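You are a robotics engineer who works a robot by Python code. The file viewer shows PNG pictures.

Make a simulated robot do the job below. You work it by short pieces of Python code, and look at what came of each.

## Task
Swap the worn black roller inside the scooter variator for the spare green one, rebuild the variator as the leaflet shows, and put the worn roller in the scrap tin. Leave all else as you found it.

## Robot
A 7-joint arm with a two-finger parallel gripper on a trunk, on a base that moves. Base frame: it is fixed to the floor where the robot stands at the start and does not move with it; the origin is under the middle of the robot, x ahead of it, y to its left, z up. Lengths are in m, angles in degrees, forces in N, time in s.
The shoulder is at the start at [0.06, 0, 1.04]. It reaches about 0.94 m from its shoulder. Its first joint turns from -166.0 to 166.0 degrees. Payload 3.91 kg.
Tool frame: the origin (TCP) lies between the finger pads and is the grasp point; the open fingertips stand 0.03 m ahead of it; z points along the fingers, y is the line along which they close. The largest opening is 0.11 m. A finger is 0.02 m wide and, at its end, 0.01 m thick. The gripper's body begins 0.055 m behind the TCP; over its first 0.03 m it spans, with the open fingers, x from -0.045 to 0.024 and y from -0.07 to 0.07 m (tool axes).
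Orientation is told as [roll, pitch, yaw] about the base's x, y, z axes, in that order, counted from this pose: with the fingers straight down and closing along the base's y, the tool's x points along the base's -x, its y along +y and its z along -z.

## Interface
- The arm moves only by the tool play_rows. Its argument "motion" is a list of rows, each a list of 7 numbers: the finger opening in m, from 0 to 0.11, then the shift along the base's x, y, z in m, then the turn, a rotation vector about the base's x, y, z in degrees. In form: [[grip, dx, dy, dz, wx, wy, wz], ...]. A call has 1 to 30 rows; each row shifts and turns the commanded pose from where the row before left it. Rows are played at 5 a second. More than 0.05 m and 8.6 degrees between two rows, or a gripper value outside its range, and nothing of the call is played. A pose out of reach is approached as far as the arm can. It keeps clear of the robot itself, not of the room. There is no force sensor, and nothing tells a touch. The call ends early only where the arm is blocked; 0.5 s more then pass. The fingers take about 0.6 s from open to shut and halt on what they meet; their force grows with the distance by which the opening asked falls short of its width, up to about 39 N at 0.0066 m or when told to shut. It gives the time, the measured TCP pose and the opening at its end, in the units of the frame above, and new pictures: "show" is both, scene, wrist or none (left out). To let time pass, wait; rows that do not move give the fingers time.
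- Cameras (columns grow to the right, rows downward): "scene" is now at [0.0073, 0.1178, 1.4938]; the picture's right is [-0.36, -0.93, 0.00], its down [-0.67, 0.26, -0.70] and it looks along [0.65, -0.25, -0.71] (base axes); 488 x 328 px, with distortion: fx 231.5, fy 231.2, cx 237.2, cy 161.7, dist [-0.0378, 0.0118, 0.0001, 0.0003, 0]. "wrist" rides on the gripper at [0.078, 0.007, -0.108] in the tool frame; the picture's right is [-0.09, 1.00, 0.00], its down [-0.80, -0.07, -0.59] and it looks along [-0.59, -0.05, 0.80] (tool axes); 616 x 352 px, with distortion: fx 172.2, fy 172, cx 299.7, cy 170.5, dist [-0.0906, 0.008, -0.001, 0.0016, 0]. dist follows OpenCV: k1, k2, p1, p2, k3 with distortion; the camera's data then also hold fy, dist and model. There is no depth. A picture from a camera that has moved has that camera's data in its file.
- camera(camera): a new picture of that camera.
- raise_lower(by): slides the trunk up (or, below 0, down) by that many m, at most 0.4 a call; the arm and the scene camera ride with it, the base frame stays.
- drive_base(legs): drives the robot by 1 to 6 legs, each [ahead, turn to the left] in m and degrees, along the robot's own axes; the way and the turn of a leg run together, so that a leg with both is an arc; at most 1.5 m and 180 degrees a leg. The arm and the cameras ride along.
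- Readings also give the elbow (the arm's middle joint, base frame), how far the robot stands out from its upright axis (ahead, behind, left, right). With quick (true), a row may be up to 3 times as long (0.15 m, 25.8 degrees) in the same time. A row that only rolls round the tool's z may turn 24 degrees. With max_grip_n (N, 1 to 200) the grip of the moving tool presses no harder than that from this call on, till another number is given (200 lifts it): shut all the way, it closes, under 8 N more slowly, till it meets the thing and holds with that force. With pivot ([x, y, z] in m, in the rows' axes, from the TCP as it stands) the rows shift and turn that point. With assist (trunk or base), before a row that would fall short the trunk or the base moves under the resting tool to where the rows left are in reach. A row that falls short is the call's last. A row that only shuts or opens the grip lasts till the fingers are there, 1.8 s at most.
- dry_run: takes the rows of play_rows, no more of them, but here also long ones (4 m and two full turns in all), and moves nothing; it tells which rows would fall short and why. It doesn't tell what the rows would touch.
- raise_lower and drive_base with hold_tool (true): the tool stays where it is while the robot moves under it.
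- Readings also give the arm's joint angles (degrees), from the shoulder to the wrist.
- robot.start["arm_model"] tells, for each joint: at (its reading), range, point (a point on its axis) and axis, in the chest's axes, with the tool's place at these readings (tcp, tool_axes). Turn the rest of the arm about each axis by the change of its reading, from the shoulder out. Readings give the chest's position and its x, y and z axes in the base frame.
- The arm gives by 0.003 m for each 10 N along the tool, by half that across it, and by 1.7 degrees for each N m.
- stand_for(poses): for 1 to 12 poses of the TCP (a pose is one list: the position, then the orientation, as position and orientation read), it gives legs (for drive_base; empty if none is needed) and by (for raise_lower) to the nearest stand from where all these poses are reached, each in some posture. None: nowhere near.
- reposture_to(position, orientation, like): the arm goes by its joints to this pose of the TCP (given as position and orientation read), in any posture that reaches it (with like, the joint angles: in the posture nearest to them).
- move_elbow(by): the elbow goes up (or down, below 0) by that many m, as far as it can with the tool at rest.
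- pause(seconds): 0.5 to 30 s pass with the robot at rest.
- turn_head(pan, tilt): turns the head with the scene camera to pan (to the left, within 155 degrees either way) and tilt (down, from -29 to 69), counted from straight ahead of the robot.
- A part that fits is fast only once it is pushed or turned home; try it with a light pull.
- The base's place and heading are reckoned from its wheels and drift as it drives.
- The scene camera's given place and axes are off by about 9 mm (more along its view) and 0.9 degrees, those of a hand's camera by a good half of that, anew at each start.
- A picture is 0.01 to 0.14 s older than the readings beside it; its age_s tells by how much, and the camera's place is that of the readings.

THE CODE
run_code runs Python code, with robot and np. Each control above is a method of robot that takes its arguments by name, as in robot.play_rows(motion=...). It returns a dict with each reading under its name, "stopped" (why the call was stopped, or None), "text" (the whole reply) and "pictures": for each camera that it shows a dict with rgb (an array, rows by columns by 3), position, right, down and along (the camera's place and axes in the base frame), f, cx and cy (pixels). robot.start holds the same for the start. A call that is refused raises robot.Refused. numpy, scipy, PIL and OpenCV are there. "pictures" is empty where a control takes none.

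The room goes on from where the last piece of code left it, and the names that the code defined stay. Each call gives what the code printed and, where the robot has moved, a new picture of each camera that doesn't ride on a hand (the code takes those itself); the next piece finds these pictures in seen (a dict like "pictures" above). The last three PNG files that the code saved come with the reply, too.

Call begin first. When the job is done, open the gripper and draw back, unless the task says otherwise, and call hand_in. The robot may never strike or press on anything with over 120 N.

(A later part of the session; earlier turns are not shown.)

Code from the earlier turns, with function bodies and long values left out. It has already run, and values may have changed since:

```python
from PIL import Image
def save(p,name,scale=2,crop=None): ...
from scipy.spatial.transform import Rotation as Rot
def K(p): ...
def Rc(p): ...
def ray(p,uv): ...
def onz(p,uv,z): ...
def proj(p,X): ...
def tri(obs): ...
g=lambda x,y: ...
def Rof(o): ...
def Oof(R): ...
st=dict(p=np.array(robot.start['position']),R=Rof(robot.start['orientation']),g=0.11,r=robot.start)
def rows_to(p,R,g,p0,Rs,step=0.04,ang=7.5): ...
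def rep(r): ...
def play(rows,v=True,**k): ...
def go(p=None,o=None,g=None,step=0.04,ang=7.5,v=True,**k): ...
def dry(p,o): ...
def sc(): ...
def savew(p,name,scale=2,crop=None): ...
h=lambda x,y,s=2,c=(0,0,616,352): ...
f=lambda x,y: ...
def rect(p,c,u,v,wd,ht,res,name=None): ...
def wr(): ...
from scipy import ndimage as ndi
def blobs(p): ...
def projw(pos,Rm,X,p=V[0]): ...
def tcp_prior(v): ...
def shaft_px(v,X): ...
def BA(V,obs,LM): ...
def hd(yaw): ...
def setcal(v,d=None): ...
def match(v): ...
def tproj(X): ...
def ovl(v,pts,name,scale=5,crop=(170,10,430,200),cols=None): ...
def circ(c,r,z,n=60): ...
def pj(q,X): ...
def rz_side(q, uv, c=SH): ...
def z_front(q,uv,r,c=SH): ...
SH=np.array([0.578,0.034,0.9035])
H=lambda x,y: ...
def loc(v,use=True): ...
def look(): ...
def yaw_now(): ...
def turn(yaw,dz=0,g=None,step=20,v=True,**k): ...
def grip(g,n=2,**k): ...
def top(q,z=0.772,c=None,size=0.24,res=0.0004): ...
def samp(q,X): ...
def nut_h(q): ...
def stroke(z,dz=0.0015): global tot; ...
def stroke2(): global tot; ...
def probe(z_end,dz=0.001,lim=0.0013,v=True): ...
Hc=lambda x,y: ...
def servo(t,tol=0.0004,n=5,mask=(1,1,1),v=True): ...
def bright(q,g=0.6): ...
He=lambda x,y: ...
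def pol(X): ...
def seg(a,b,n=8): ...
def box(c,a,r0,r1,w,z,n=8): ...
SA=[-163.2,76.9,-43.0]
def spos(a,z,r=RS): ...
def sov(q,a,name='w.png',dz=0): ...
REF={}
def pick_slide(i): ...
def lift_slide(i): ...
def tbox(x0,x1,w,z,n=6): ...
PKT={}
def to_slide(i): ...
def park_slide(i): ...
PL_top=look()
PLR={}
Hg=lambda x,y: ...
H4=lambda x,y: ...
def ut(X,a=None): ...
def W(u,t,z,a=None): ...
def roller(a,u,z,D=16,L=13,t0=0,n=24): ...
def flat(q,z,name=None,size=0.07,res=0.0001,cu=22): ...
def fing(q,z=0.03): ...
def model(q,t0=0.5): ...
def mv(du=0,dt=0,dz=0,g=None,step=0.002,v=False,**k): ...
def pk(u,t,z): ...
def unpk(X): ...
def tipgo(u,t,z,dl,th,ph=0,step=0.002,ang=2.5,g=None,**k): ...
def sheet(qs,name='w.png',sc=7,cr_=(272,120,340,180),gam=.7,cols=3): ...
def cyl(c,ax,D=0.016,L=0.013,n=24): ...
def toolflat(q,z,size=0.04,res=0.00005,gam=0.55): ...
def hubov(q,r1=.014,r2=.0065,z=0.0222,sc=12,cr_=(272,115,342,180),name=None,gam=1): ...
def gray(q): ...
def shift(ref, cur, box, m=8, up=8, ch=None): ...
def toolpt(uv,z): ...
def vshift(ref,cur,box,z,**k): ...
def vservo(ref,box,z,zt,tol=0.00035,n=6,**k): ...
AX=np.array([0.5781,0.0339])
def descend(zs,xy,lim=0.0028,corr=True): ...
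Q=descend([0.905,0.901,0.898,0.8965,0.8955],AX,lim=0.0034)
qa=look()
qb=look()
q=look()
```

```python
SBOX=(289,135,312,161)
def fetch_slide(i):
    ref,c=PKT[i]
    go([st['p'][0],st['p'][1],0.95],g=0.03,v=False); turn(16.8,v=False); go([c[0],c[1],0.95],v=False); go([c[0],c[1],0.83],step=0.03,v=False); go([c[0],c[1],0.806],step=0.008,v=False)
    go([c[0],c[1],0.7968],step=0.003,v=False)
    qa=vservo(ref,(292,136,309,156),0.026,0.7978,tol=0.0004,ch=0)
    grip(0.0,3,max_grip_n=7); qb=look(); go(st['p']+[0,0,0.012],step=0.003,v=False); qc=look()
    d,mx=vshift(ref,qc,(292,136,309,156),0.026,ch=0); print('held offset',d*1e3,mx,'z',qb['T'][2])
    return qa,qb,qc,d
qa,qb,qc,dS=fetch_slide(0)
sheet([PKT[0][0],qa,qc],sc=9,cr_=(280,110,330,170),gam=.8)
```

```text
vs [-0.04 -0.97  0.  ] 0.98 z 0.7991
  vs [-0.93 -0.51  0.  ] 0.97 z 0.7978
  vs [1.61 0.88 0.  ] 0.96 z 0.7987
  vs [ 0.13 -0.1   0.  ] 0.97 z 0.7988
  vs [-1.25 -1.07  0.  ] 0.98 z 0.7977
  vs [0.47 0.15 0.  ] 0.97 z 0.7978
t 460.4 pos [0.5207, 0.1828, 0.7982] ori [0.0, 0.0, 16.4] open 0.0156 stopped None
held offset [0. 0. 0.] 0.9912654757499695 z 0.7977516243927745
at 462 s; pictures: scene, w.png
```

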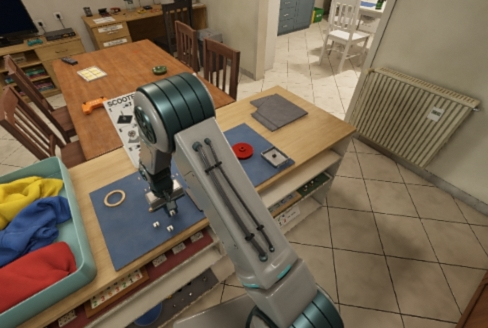

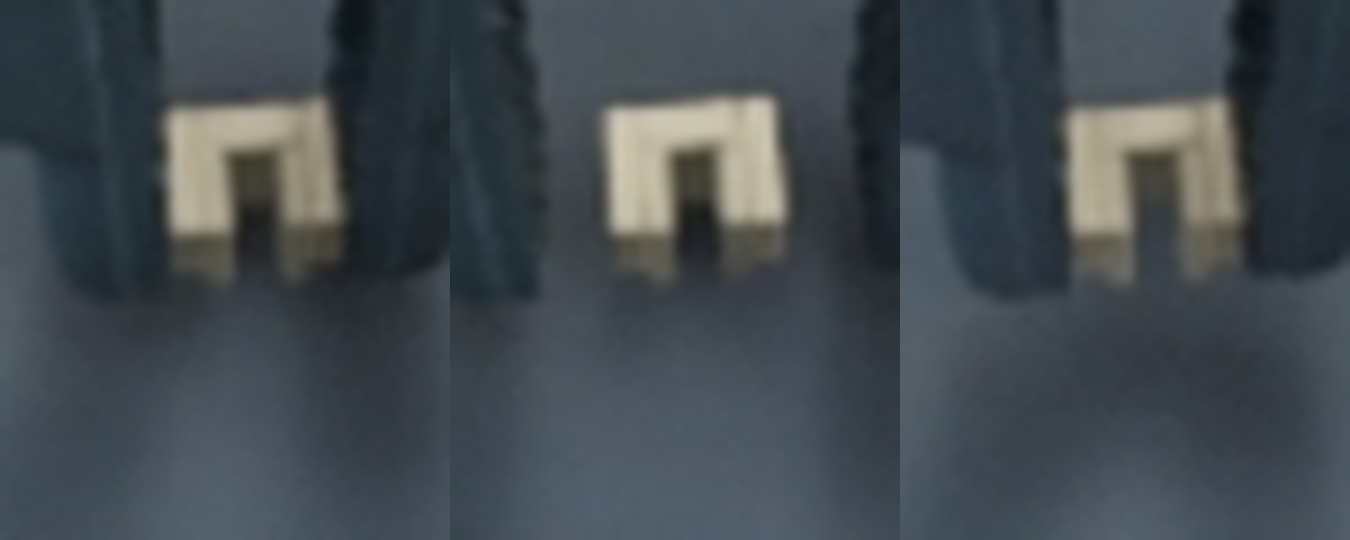

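```python
DA=1.7
def over_slot(i,z=0.9135):
    a=SA[i]+DA; yw=(a+360)%360-180
    T0=REF[i]['grip']['T']-np.array([*SH[:2],0]); T0=Rot.from_euler('z',DA,degrees=True).as_matrix()@T0+np.array([*SH[:2],0])
    go([st['p'][0],st['p'][1],0.95],step=0.03,v=False); go([T0[0],T0[1],0.95],step=0.03,v=False); turn(yw,step=15,v=False)
    go([T0[0],T0[1],z+0.003],step=0.008,v=False); go([T0[0],T0[1],z-0.0012],v=False); q=look(); print(T0,q['T'],q.get('n')); return T0,q
def slotview(qs,name='w.png'):
    Image.fromarray(np.vstack([np.hstack([toolflat(x,z,0.036,0.00008,0.8) for x in qs]) for z in (0.867,0.8726)])).save(name)
T0,q=over_slot(0)
slotview([REF[0]['grip'],REF[0]['up14'],q])
```

```text
[0.5424 0.0223 0.8987] [0.5425 0.0221 0.9146] 2
at 467 s; pictures: scene, w.png
```

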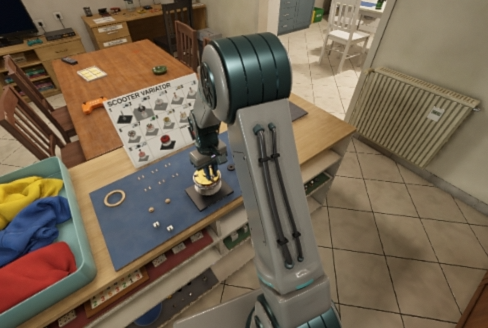

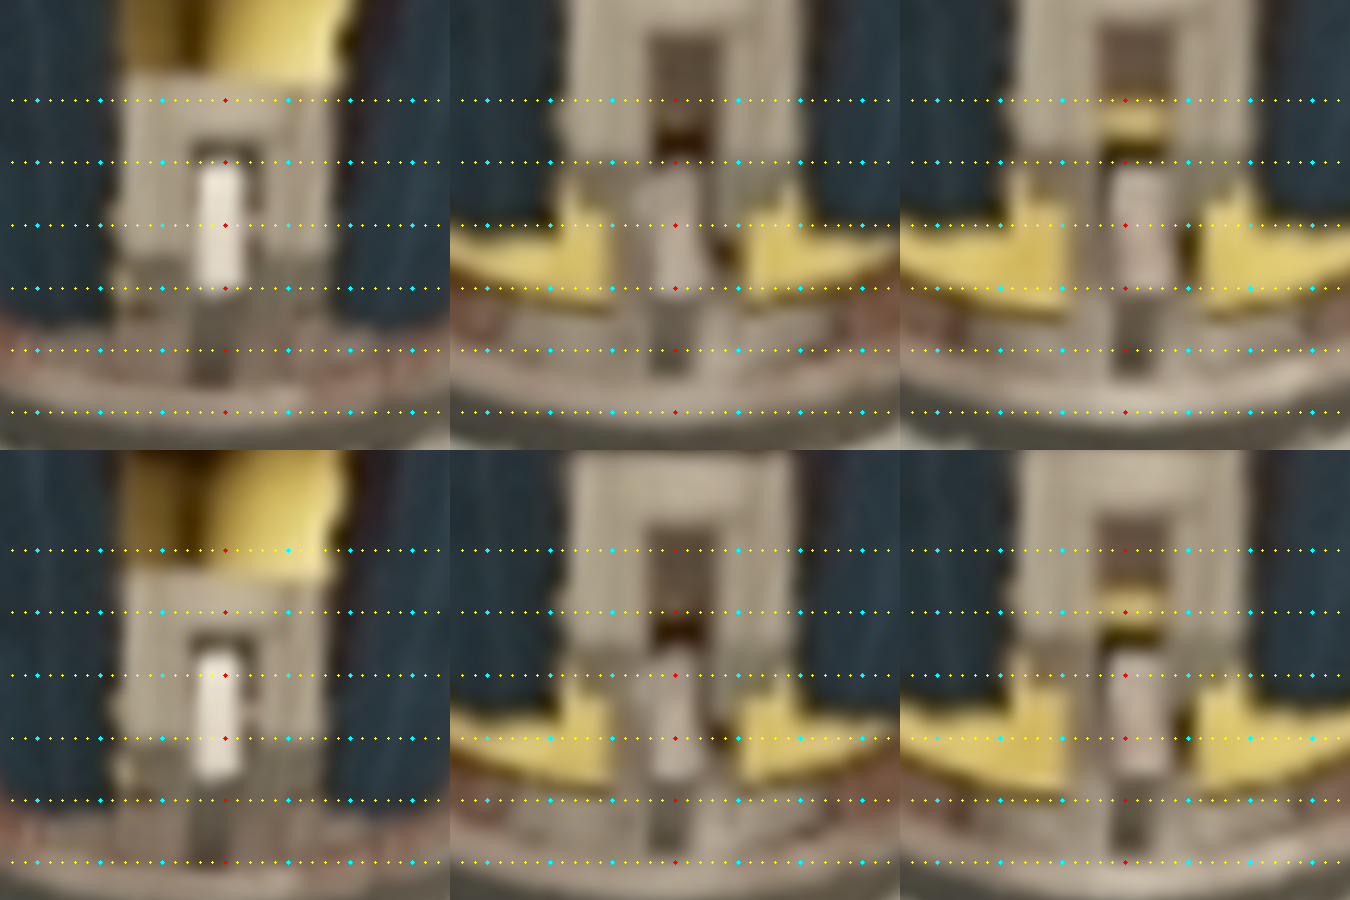

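```python
def tmv(out=0,right=0,dz=0,step=0.0012):
    R=st['R']; go(st['p']+(R[:,0]*out-R[:,1]*right+np.array([0,0,dz]))*1e-3,step=step,v=False)
def notch(q):
    # lateral place of the notch (mm, right positive) and radial place of the plate's rim, in the hand's frame
    c=q['T']+q['TR'][:,2]*((q['T'][2]-0.867)/-q['TR'][2,2]); ry=-q['TR'][:,1]; rx=q['TR'][:,0]
    xs=np.arange(-10,10,0.1); yl=lambda c_:(c_[:,0]+c_[:,1])/2-c_[:,2]
    pr=np.mean([yl(samp(q,c+rx*y*1e-3+np.outer(xs,ry)*1e-3)) for y in (3,3.7,4.4)],0); d=ndi.gaussian_filter1d(pr,4,order=1)
    l=xs[(xs<-2)][d[xs<-2].argmin()]; r=xs[xs>2][d[xs>2].argmax()]
    ys=np.arange(2,11,0.1); e=[]
    for s in (-7.0,7.0):
        pr=yl(samp(q,c+ry*((l+r)/2+s)*1e-3+np.outer(ys,rx)*1e-3)); e.append(ys[ndi.gaussian_filter1d(pr,4,order=1).argmin()])
    return round((l+r)/2,2),round(r-l,1),round(float(np.mean(e)),2)
for k in (REF[0]['up14'],REF[1]['up14'],REF[2]['up14'],q): print(notch(k))
tmv(0.5,0.9,-2); Q=[look()]; print(Q[-1]['T'],st['p'],notch(Q[-1]))
tmv(0,0,-2); Q.append(look()); print(Q[-1]['T'],st['p'],notch(Q[-1]))
tmv(0,0,-2); Q.append(look()); print(Q[-1]['T'],st['p'],notch(Q[-1]))
slotview(Q)
```

```text
(np.float64(0.1), np.float64(10.8), 6.0)
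(np.float64(-0.8), np.float64(11.2), 7.7)
(np.float64(0.65), np.float64(11.1), 7.5)
(np.float64(0.7), np.float64(10.8), 6.75)
[0.5416 0.0206 0.9124] [0.5422 0.0212 0.9103] (np.float64(-0.55), np.float64(10.7), 5.5)
[0.542  0.0204 0.9099] [0.5422 0.0212 0.9083] (np.float64(-0.6), np.float64(10.8), 5.7)
[0.5423 0.0213 0.9088] [0.5422 0.0212 0.9063] (np.float64(0.15), np.float64(11.1), 6.4)
at 469 s; pictures: scene, w.png
```

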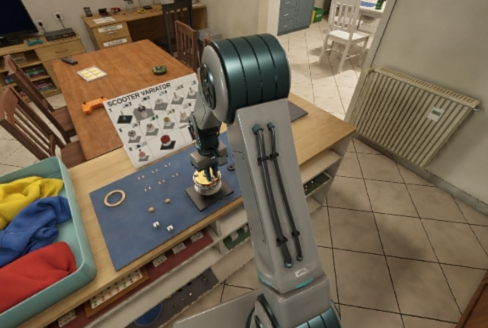

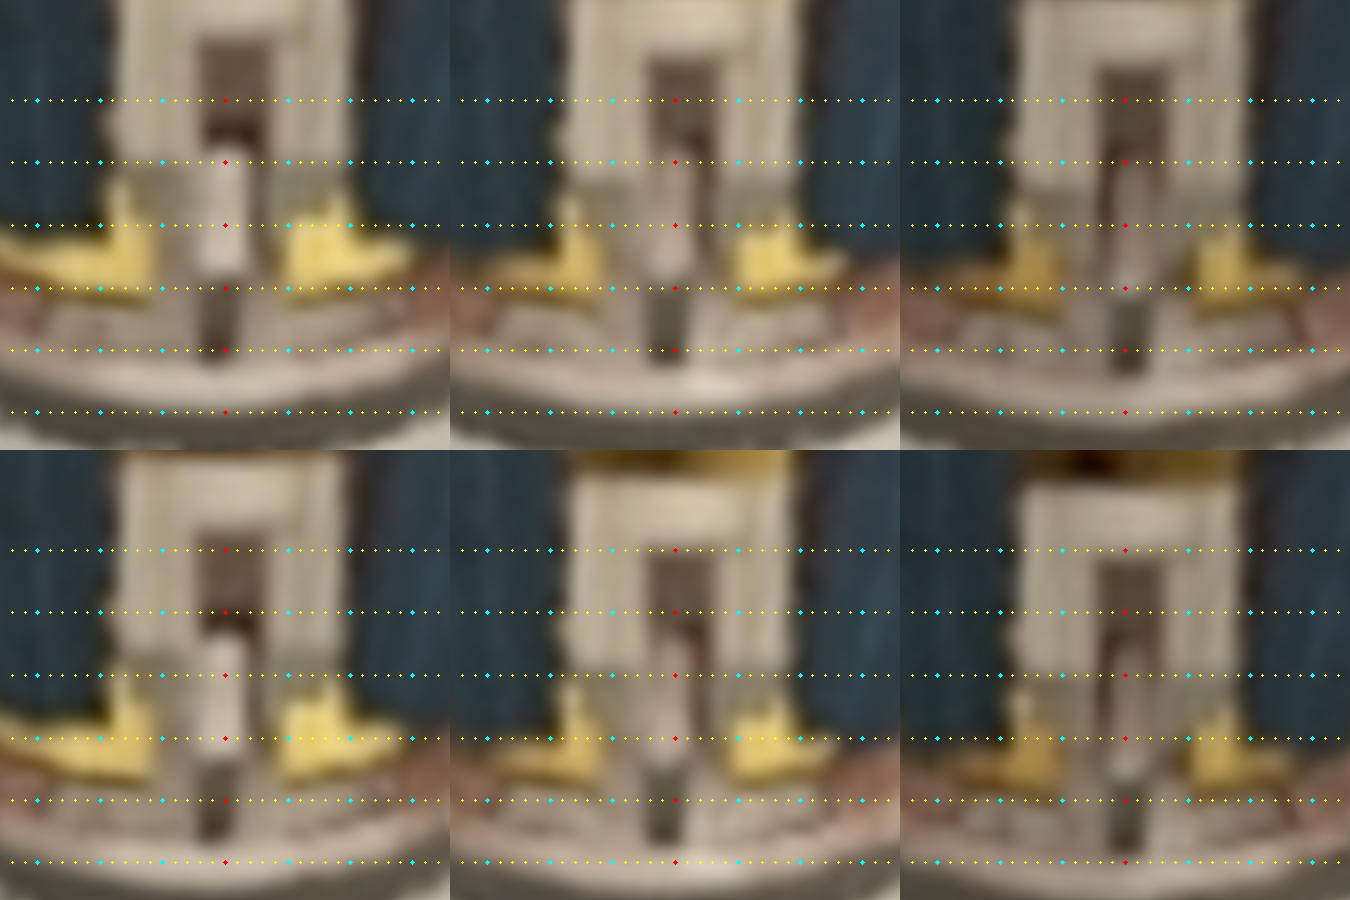

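```python
def sink(zend,dz=1.5,lim=3.3):
    Q=[]
    while st['p'][2]>zend+1e-5:
        tmv(0,0,-min(dz,(st['p'][2]-zend)*1e3)); q=look(); Q.append(q); lag=(q['T'][2]-st['p'][2])*1e3; print(q['T'],round(lag,1),notch(q))
        if lag>lim: print('LAG'); break
    return Q
Q=sink(0.8965)
sheet([REF[0]['grip']]+Q[-7:],sc=7,cr_=(280,110,330,180),gam=1,cols=4)
```

```text
[0.5412 0.0212 0.9077] 2.9 (np.float64(0.75), np.float64(11.3), 5.6)
[0.5413 0.0214 0.9067] 3.4 (np.float64(-0.7), np.float64(11.2), 5.4)
LAG
at 471 s; pictures: scene, w.png
```

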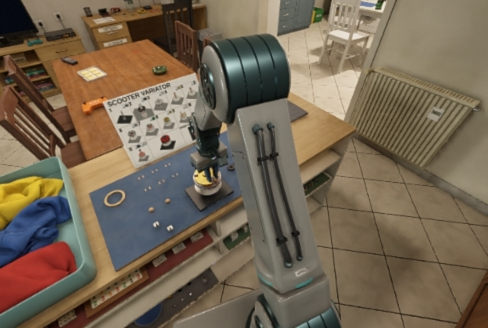

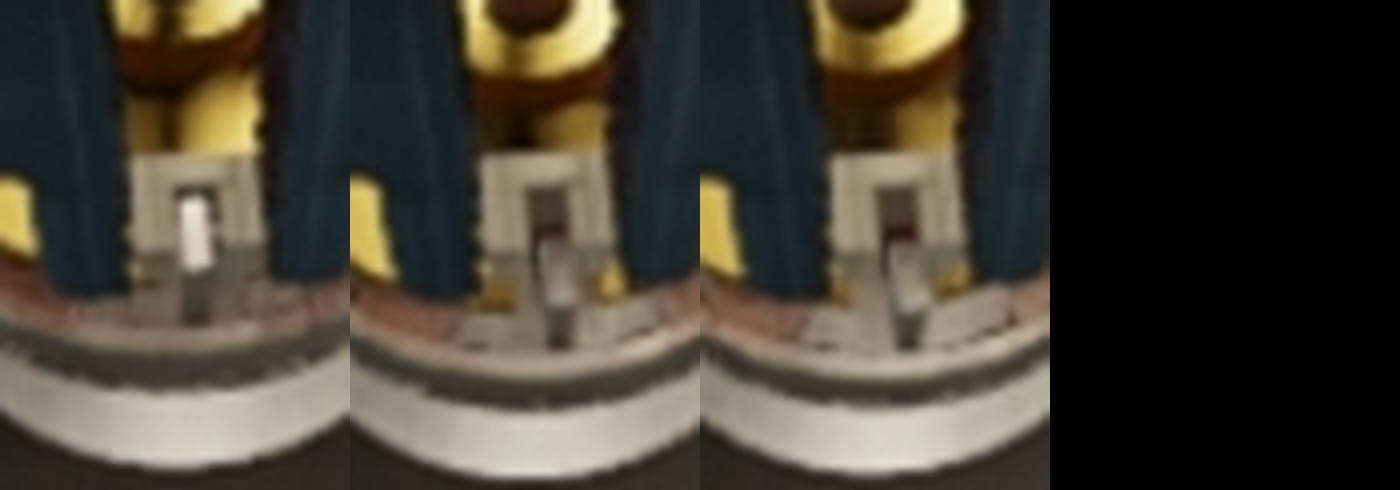

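```python
tmv(-0.7,0,4.5); q=look(); print(q['T'],st['p'],notch(q))
slotview([Q[0],Q[1],q])
```

```text
[0.5417 0.0215 0.9089] [0.5429 0.0215 0.9078] (np.float64(-0.15), np.float64(11.1), 5.05)
at 472 s; pictures: scene, w.png
```

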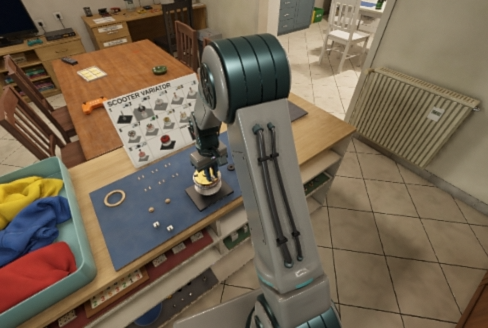

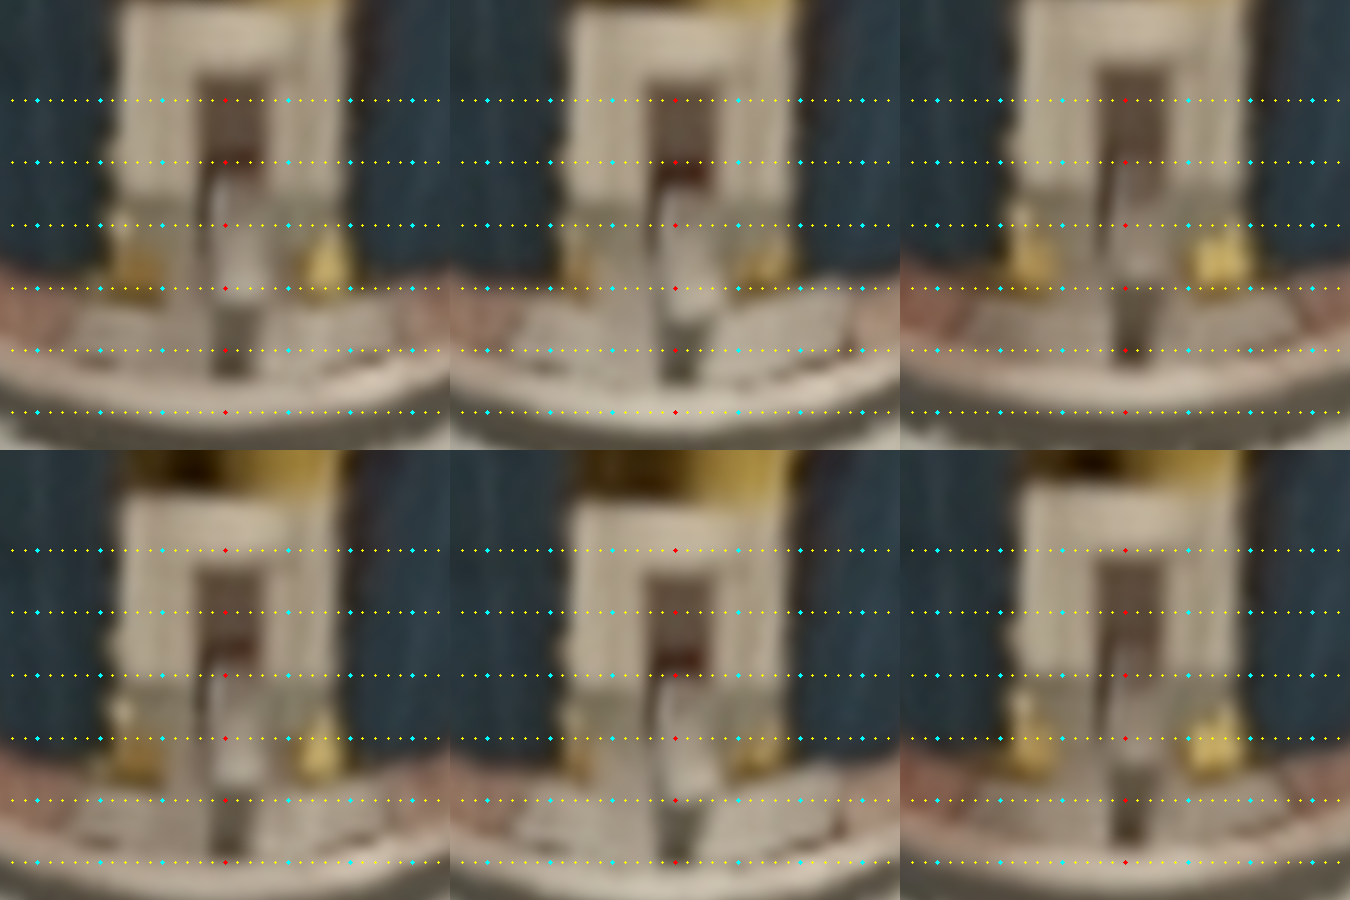

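```python
def post(q,sg=-1):
    c=q['T']+q['TR'][:,2]*((q['T'][2]-0.8726)/-q['TR'][2,2]); ry=-q['TR'][:,1]; rx=q['TR'][:,0]
    xs=np.arange(-6,6,0.1); pr=np.mean([samp(q,c+rx*y*1e-3+np.outer(xs,ry)*1e-3).mean(1) for y in (10,10.7,11.4)],0)
    d=ndi.gaussian_filter1d(pr,4,order=1); s=sg*(d[:-32]-d[32:]); k=s.argmax()
    return round(xs[k]+1.6+0.65,2)
print([post(x) for x in (REF[0]['grip'],REF[0]['up14'],Q[0],Q[1],q)])
tmv(-0.3,0.7,1.5); Q=[look()]; print(Q[-1]['T'],st['p'],notch(Q[-1]),post(Q[-1]))
for k in range(4):
    e=post(Q[-1])
    if abs(e)<0.3: break
    tmv(0,e*0.6,0); Q.append(look()); print(Q[-1]['T'],st['p'],notch(Q[-1]),post(Q[-1]))
slotview(Q[-3:])
```

```text
[np.float64(-0.55), np.float64(0.35), np.float64(1.25), np.float64(0.75), np.float64(1.05)]
[0.5421 0.0216 0.911 ] [0.5434 0.0209 0.9093] (np.float64(-0.15), np.float64(10.9), 5.0) 1.15
[0.5429 0.0205 0.9105] [0.5436 0.0202 0.9093] (np.float64(-1.45), np.float64(10.7), 5.5) -0.25
at 474 s; pictures: scene, w.png
```

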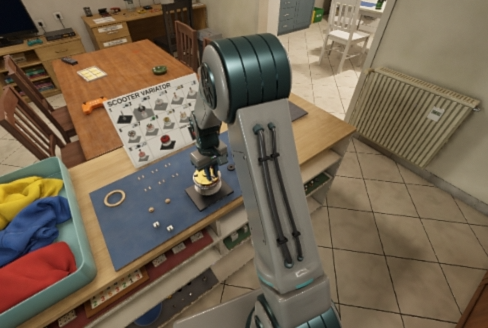

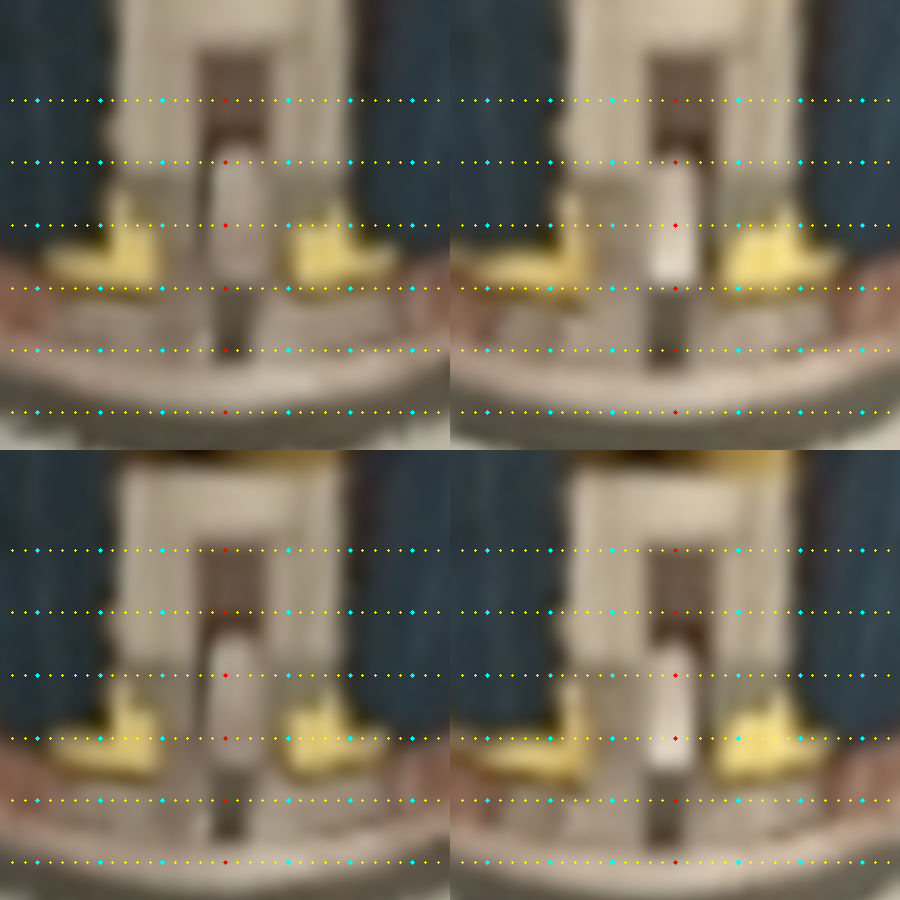

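```python
tmv(-0.9,0,-0.5); Q=[look()]; print(Q[-1]['T'],st['p'],notch(Q[-1]),post(Q[-1]))
tmv(0,0,-2); Q.append(look()); print(Q[-1]['T'],st['p'],notch(Q[-1]),post(Q[-1]))
tmv(0,0,-2); Q.append(look()); print(Q[-1]['T'],st['p'],notch(Q[-1]),post(Q[-1]))
slotview(Q[-3:])
```

```text
[0.5432 0.0202 0.9109] [0.5445 0.0205 0.9088] (np.float64(-1.9), np.float64(11.0), 6.25) -0.75
[0.5433 0.0197 0.9095] [0.5445 0.0205 0.9068] (np.float64(-1.75), np.float64(11.1), 6.4) -0.75
[0.5431 0.0196 0.9078] [0.5445 0.0205 0.9048] (np.float64(-2.15), np.float64(10.7), 6.45) -1.45
at 475 s; pictures: scene, w.png
```

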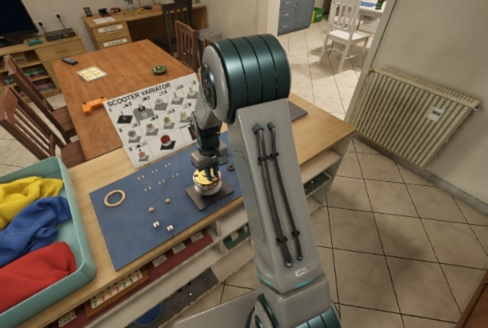

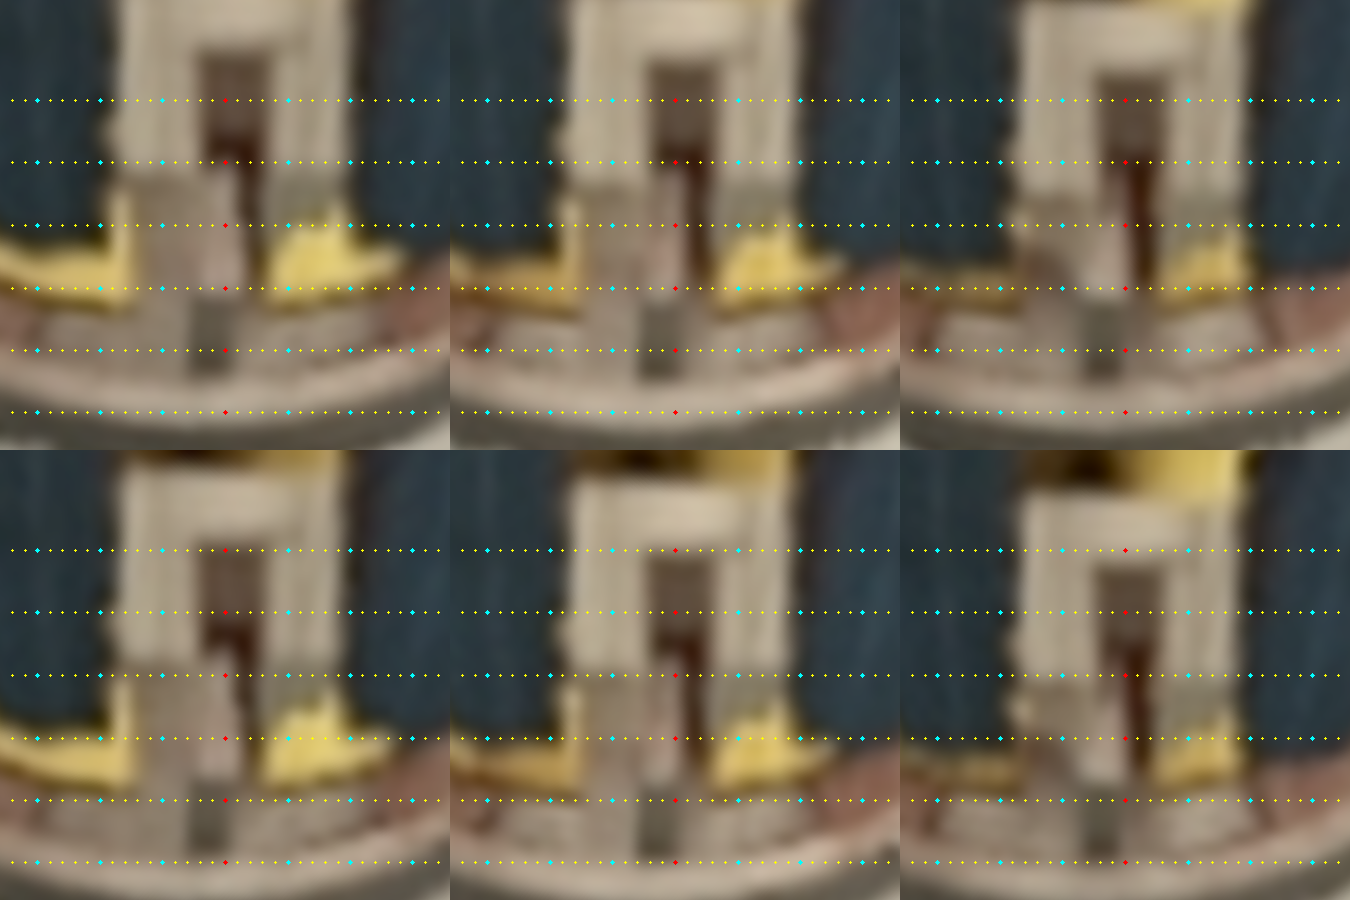

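```python
tmv(0,-0.5,4.5)
for k in range(10):
    q=look(); print(st['r']['t'],((q['T']-st['p'])*1e3).round(1),notch(q),post(q),st['r']['joint angles'])
    grip(0.0,1 if k<6 else 5,v=False)
```

```text
476.5 [-0.6 -0.5  2. ] (np.float64(-1.7), np.float64(10.8), 6.7) -0.45 [-1.7, 29.6, 0.9, 108.1, -0.6, 42.3, -15.4]
476.8 [-0.5 -0.4  2. ] (np.float64(-1.6), np.float64(10.8), 6.7) -0.25 [-1.7, 29.6, 0.9, 108.1, -0.6, 42.3, -15.4]
477.1 [-0.5 -0.5  2. ] (np.float64(-1.6), np.float64(10.8), 6.65) -0.35 [-1.7, 29.6, 0.9, 108.1, -0.6, 42.3, -15.4]
477.4 [-0.5 -0.5  1.9] (np.float64(-1.65), np.float64(10.9), 6.65) -0.45 [-1.7, 29.6, 0.9, 108.1, -0.6, 42.3, -15.4]
477.7 [-0.5 -0.5  1.9] (np.float64(-1.65), np.float64(10.9), 6.6) -0.45 [-1.7, 29.6, 0.9, 108.1, -0.6, 42.3, -15.4]
478.0 [-0.5 -0.5  1.9] (np.float64(-1.65), np.float64(10.9), 6.65) -0.45 [-1.7, 29.6, 0.9, 108.1, -0.6, 42.3, -15.4]
478.3 [-0.5 -0.5  1.9] (np.float64(-1.6), np.float64(10.8), 6.55) -0.45 [-1.7, 29.6, 0.9, 108.1, -0.6, 42.3, -15.4]
479.4 [-0.5 -0.5  1.9] (np.float64(-1.6), np.float64(10.8), 6.75) -0.45 [-1.7, 29.6, 0.9, 108.1, -0.6, 42.3, -15.4]
480.5 [-0.5 -0.5  1.9] (np.float64(-1.6), np.float64(10.8), 6.7) -0.45 [-1.7, 29.6, 0.9, 108.1, -0.6, 42.3, -15.4]
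481.6 [-0.5 -0.5  1.9] (np.float64(-1.6), np.float64(10.8), 6.7) -0.45 [-1.7, 29.6, 0.9, 108.1, -0.6, 42.3, -15.4]
at 483 s; pictures: scene
```

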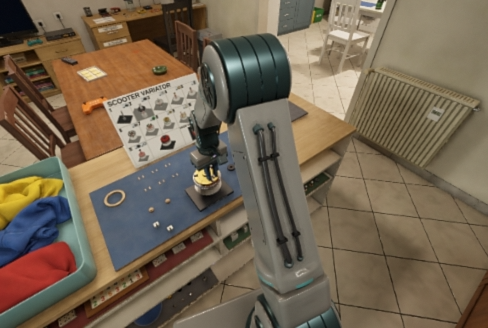

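```python
def enter(zstop=0.9058,rim0=6.5,sg=-1,p0=0.0,n=30):
    Q=[]
    for k in range(n):
        q=look(); Q.append(q); nt=notch(q); ps=post(q,sg)-p0; z=q['T'][2]; lag=(z-st['p'][2])*1e3
        print(k,round(z*1e3,1),'lag',round(lag,1),'post',round(ps,2),'notch',*nt)
        if z<zstop: break
        if lag>3.3: print('LAG'); break
        er=nt[2]-rim0 if z>0.9085 else 0
        dz=0 if (abs(ps)>0.55 or abs(er)>0.7) and z>0.9075 else -0.7
        tmv(np.clip(er*0.4,-.4,.4) if abs(er)>0.3 else 0,np.clip(ps*0.45,-.5,.5) if abs(ps)>0.2 else 0,dz)
    return Q
Q=enter(); slotview(Q[-3:])
```

```text
0 911.2 lag 1.9 post -0.45 notch -1.6 10.8 6.7
1 910.2 lag 1.6 post -0.55 notch -1.55 10.9 6.75
2 909.0 lag 1.1 post 0.65 notch -0.65 11.3 7.15
3 908.8 lag 0.9 post -0.25 notch -1.3 11.2 6.75
4 908.7 lag 1.5 post -0.15 notch -1.3 11.2 6.85
5 908.7 lag 2.2 post -1.05 notch -1.85 11.1 6.35
6 908.6 lag 2.1 post -0.15 notch -1.35 11.1 6.25
7 908.3 lag 2.5 post -0.45 notch -1.45 11.1 6.4
8 906.5 lag 1.4 post 0.25 notch -0.9 11.0 5.95
9 906.4 lag 2.0 post 0.25 notch -1.05 10.7 6.15
10 904.9 lag 1.2 post 0.35 notch -0.55 11.9 7.3
at 487 s; pictures: scene, w.png
```

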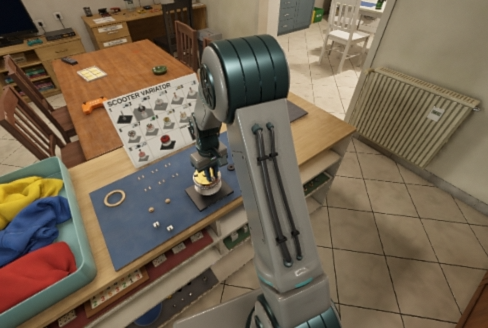

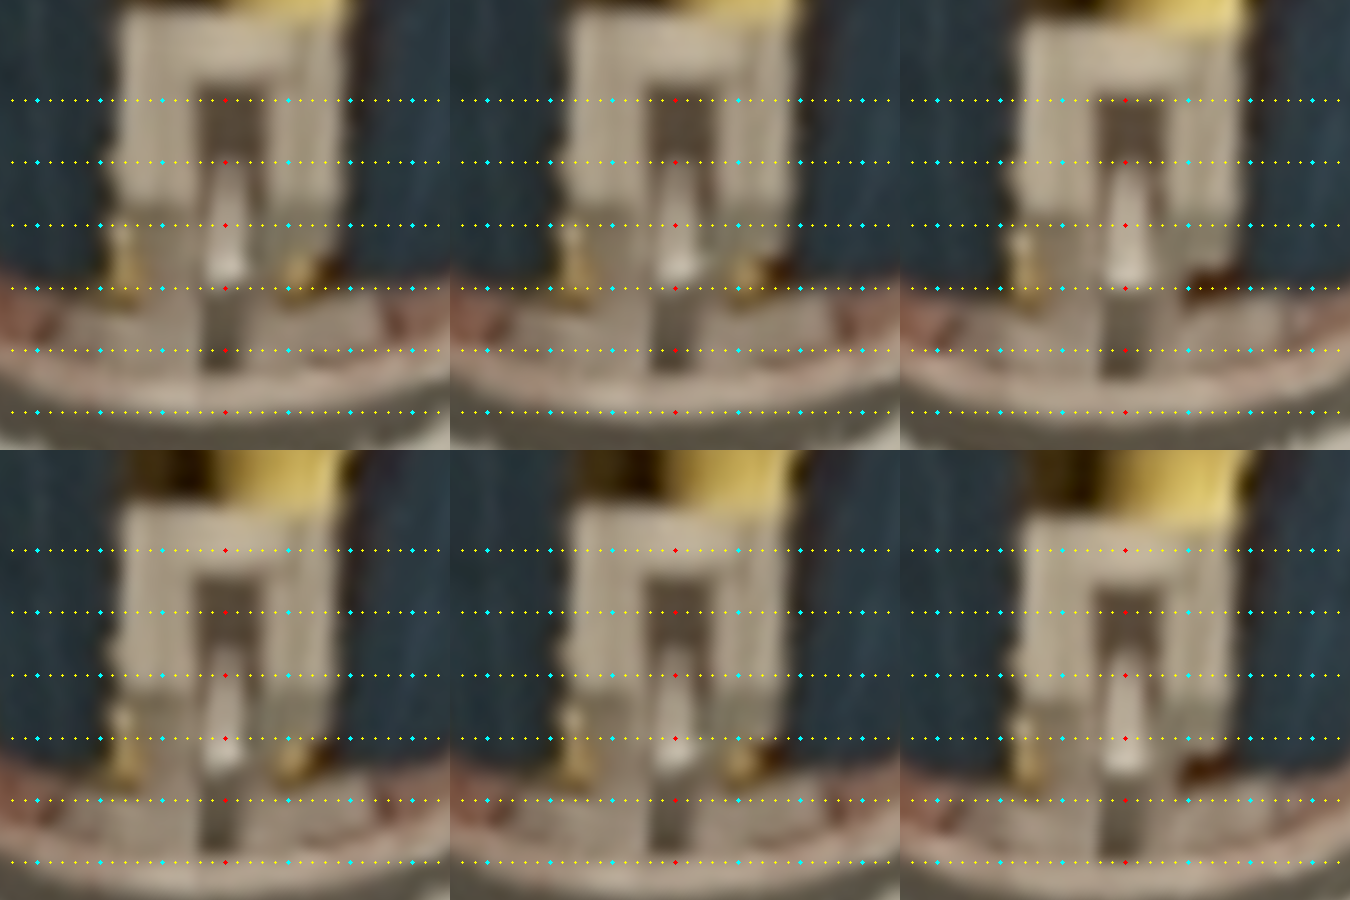

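```python
def sink(zend,dz=1.0,lim=3.2):
    Q=[]
    while st['p'][2]>zend+1e-5:
        tmv(0,0,-min(dz,(st['p'][2]-zend)*1e3)); q=look(); Q.append(q); lag=(q['T'][2]-st['p'][2])*1e3; print(q['T'],round(lag,1),post(q))
        if lag>lim: print('LAG'); break
    return Q
tmv(0,-0.8,0); q=look(); print(q['T'],notch(q),post(q))
Q=sink(0.8955)
sheet([REF[0]['grip'],q]+Q[-6:],sc=7,cr_=(280,110,330,180),gam=1,cols=4)
```

```text
[0.5428 0.0223 0.9053] (np.float64(-0.3), np.float64(11.2), 6.55) 0.75
[0.5426 0.021  0.9037] 1.0 -0.15
[0.5444 0.0215 0.903 ] 1.3 -0.55
[0.5437 0.0218 0.9025] 1.8 -0.15
[0.5423 0.0215 0.9017] 2.0 0.25
[0.5426 0.0217 0.9007] 2.0 -1.75
[0.5427 0.0215 0.8994] 1.7 0.75
[0.5422 0.021  0.8985] 1.8 -0.15
[0.5422 0.0213 0.8981] 2.4 0.85
[0.5429 0.0219 0.8968] 1.3 -0.25
at 492 s; pictures: scene, w.png
```

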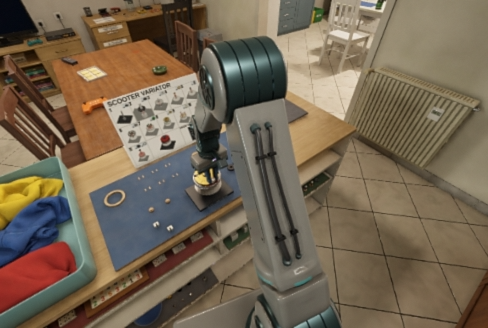

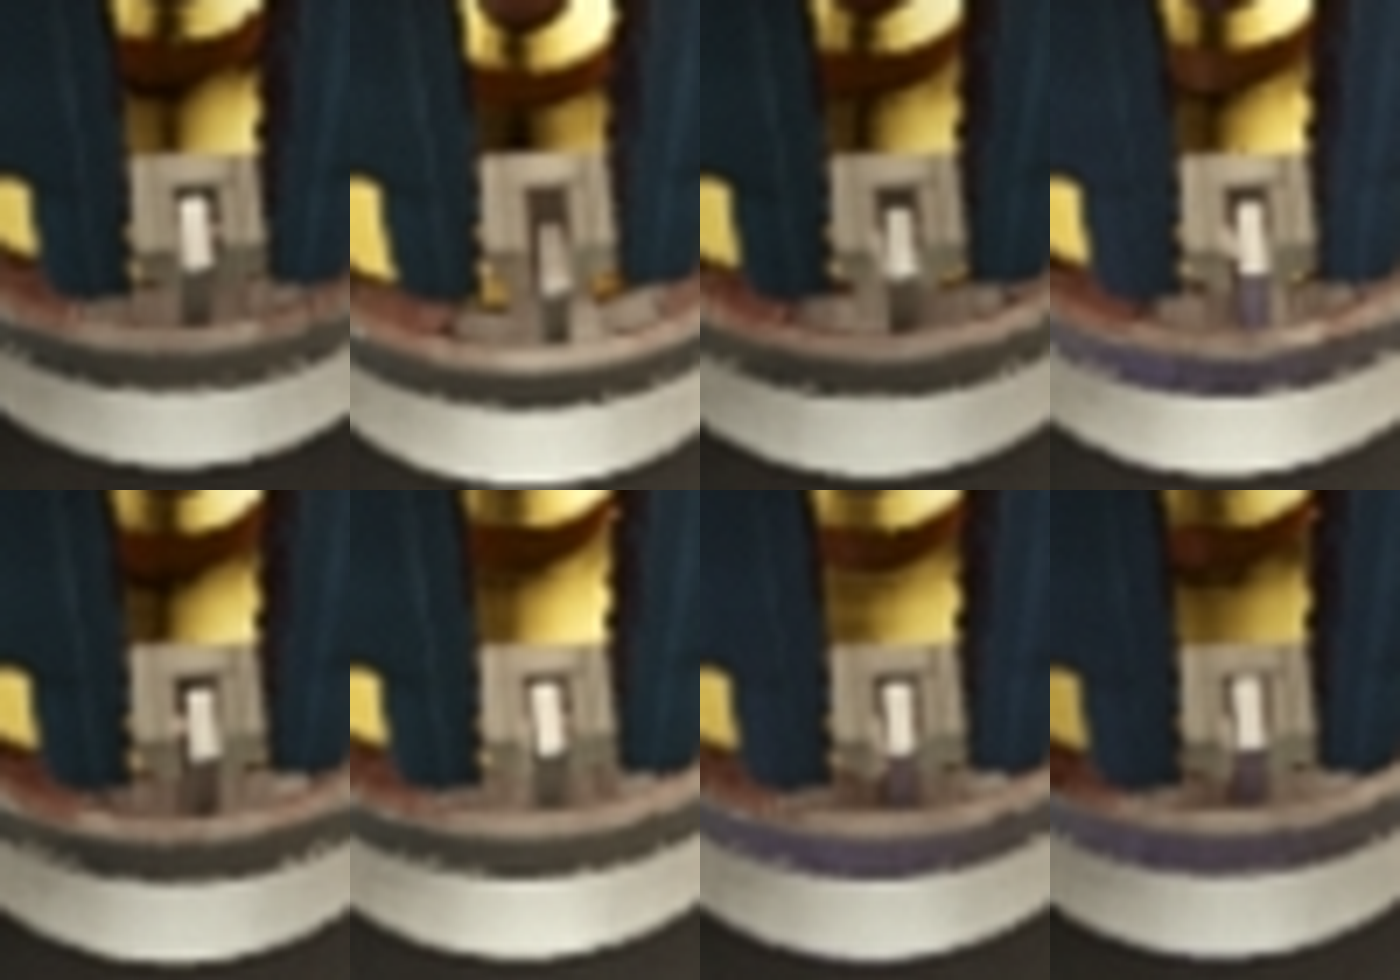

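```python
tmv(0,0,2.2); q=look(); print(q['T']); grip(0.03,2,v=False); qa=look(); tmv(0,0,10,step=0.003); qb=look()
sheet([REF[0]['open'],qa,qb],sc=9,cr_=(280,110,330,180),gam=1)
go([st['p'][0],st['p'][1],0.95],step=0.012,v=False)
qa,qb,qc,dS=fetch_slide(1)
sheet([PKT[1][0],qa,qc],'w2.png',sc=9,cr_=(280,110,330,170),gam=.8)
```

```text
[0.5427 0.0215 0.8984]
  vs [1.6  1.09 0.  ] 0.97 z 0.798
  vs [ 0.27 -0.3   0.  ] 0.97 z 0.7976
t 504.1 pos [0.5026, 0.2444, 0.7979] ori [0.0, 0.1, 16.8] open 0.0157 stopped None
held offset [-0.0089  0.1062  0.    ] 0.9847688674926758 z 0.7977924284834648
at 505 s; pictures: scene, w.png, w2.png
```

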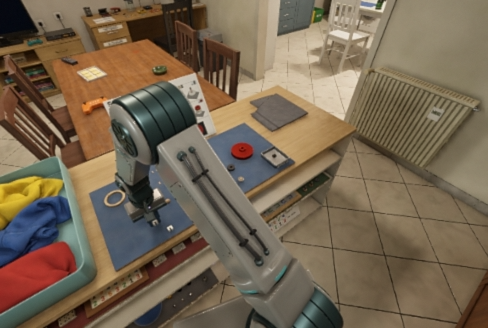

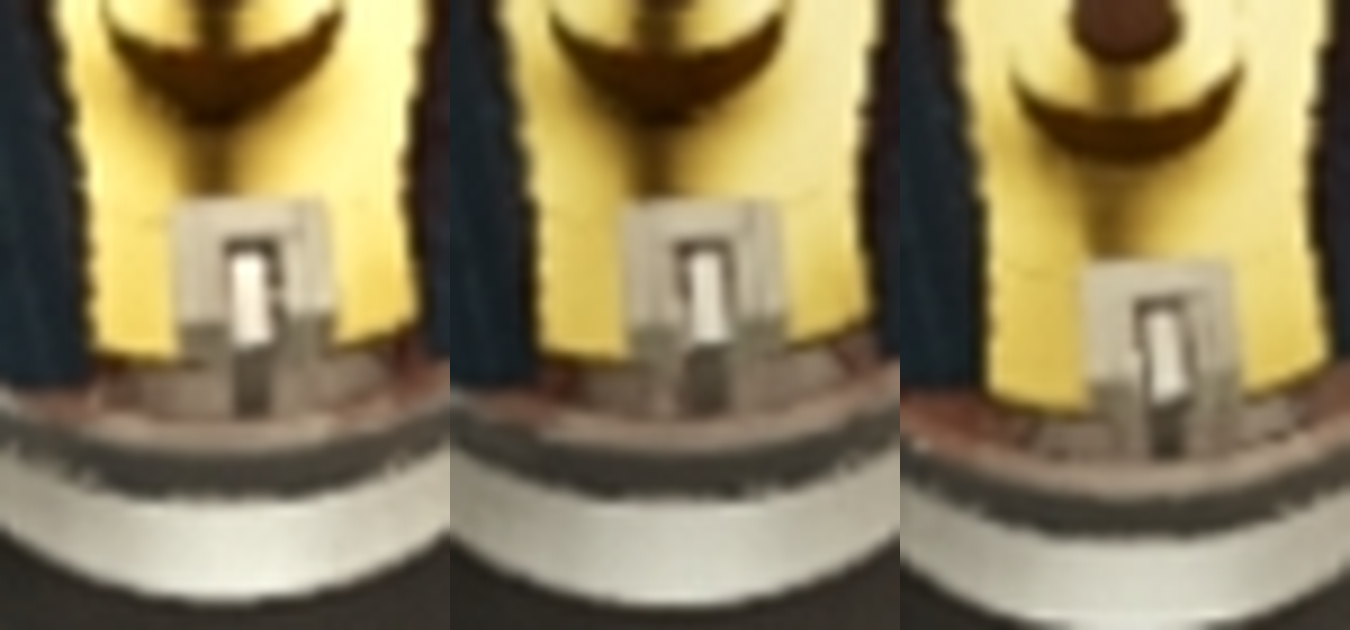

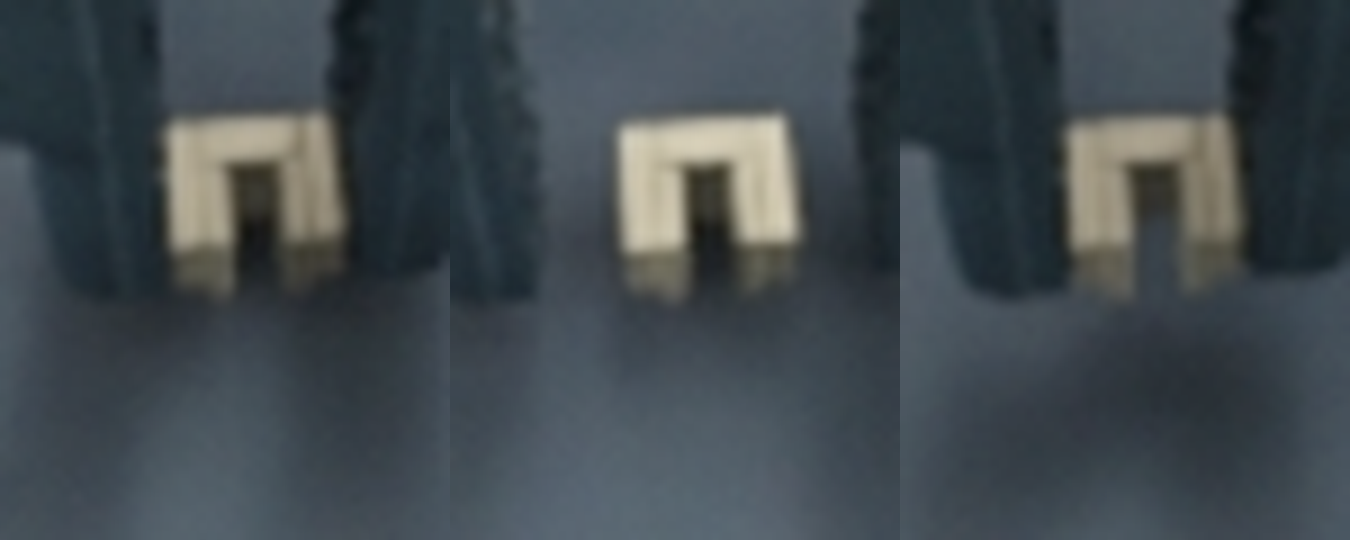

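```python
DA=2.7
T0,q=over_slot(1,0.9135); print(notch(q),post(q,-1),post(q,1),[ (post(REF[1][k],-1),post(REF[1][k],1)) for k in ('grip','up14')])
slotview([REF[1]['grip'],REF[1]['up14'],q])
```

```text
[0.5844 0.0694 0.899 ] [0.583  0.0696 0.9143] 3
(np.float64(-2.2), np.float64(11.0), 8.7) 1.55 -1.95 [(np.float64(-0.65), np.float64(-3.65)), (np.float64(3.25), np.float64(0.25))]
at 513 s; pictures: scene, w.png
```

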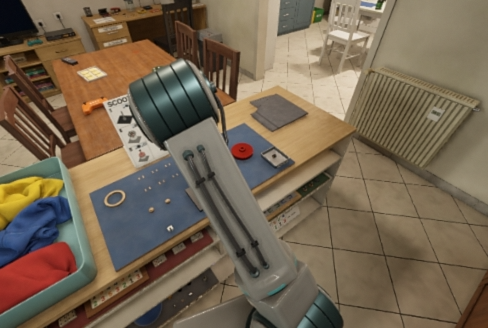

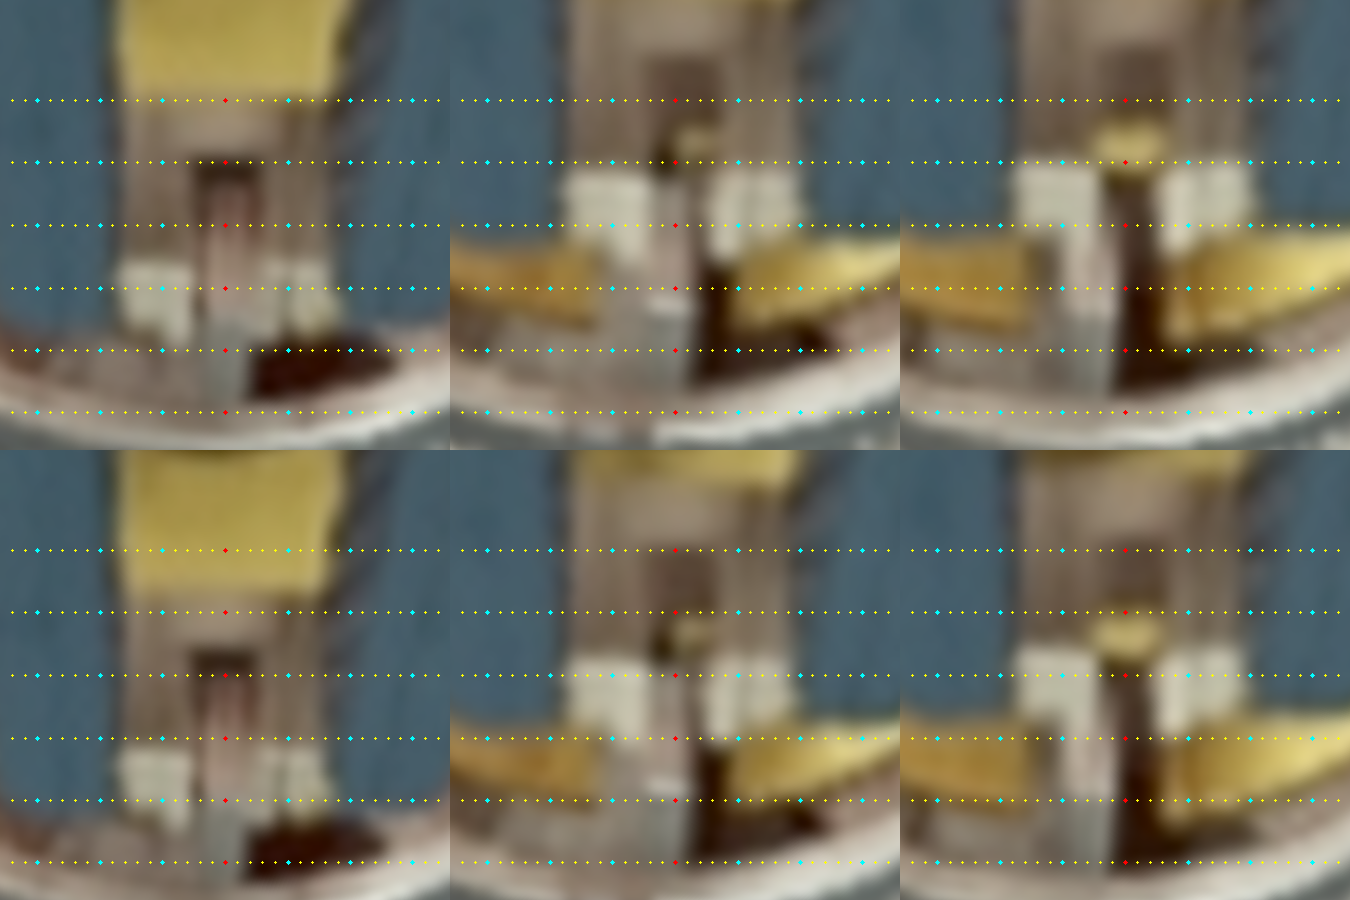

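```python
post0=post
def postedge(q,sg,off,rows=(11.5,12.2,12.9)):
    c=q['T']+q['TR'][:,2]*((q['T'][2]-0.8726)/-q['TR'][2,2]); ry=-q['TR'][:,1]; rx=q['TR'][:,0]
    xs=np.arange(-5,5,0.1); pr=np.mean([samp(q,c+rx*y*1e-3+np.outer(xs,ry)*1e-3).mean(1) for y in rows],0)
    return round(xs[(sg*ndi.gaussian_filter1d(pr,4,order=1)).argmax()]+off,2)
post=lambda q,sg=None: postedge(q,-1,-1.55)
print([post(x) for x in (REF[1]['grip'],REF[1]['up14'],q)])
tmv(0.2,-1.8,-1.5)
Q=enter(rim0=8.4); slotview(Q[-3:])
```

```text
[np.float64(2.25), np.float64(-0.65), np.float64(-2.65)]
0 912.9 lag 2.1 post -0.35 notch 0.1 11.2 9.3
1 913.0 lag 2.2 post -0.25 notch 0.15 10.9 9.3
2 912.9 lag 2.1 post -0.35 notch 0.15 10.9 9.0
3 911.4 lag 1.3 post -0.25 notch 0.2 11.2 9.05
4 911.3 lag 1.9 post -0.25 notch 0.15 11.3 9.05
5 910.3 lag 1.6 post -0.35 notch 0.2 11.2 9.25
6 909.5 lag 0.8 post -0.05 notch 0.4 11.4 7.75
7 910.5 lag 2.5 post 1.15 notch 1.6 11.4 7.3
8 909.5 lag 1.5 post 1.25 notch 1.3 11.2 8.1
9 909.0 lag 1.0 post -0.25 notch 0.1 11.4 9.05
10 908.9 lag 1.6 post -0.35 notch 0.15 11.5 9.15
11 908.9 lag 1.6 post 0.05 notch 0.4 12.0 9.1
12 908.5 lag 1.9 post 0.25 notch 0.7 10.4 8.95
13 906.7 lag 0.8 post 0.25 notch 0.85 11.5 8.25
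14 906.6 lag 1.4 post -0.65 notch -0.0 11.4 8.25
15 905.3 lag 0.8 post 0.25 notch 0.65 11.5 9.15
at 520 s; pictures: scene, w.png
```

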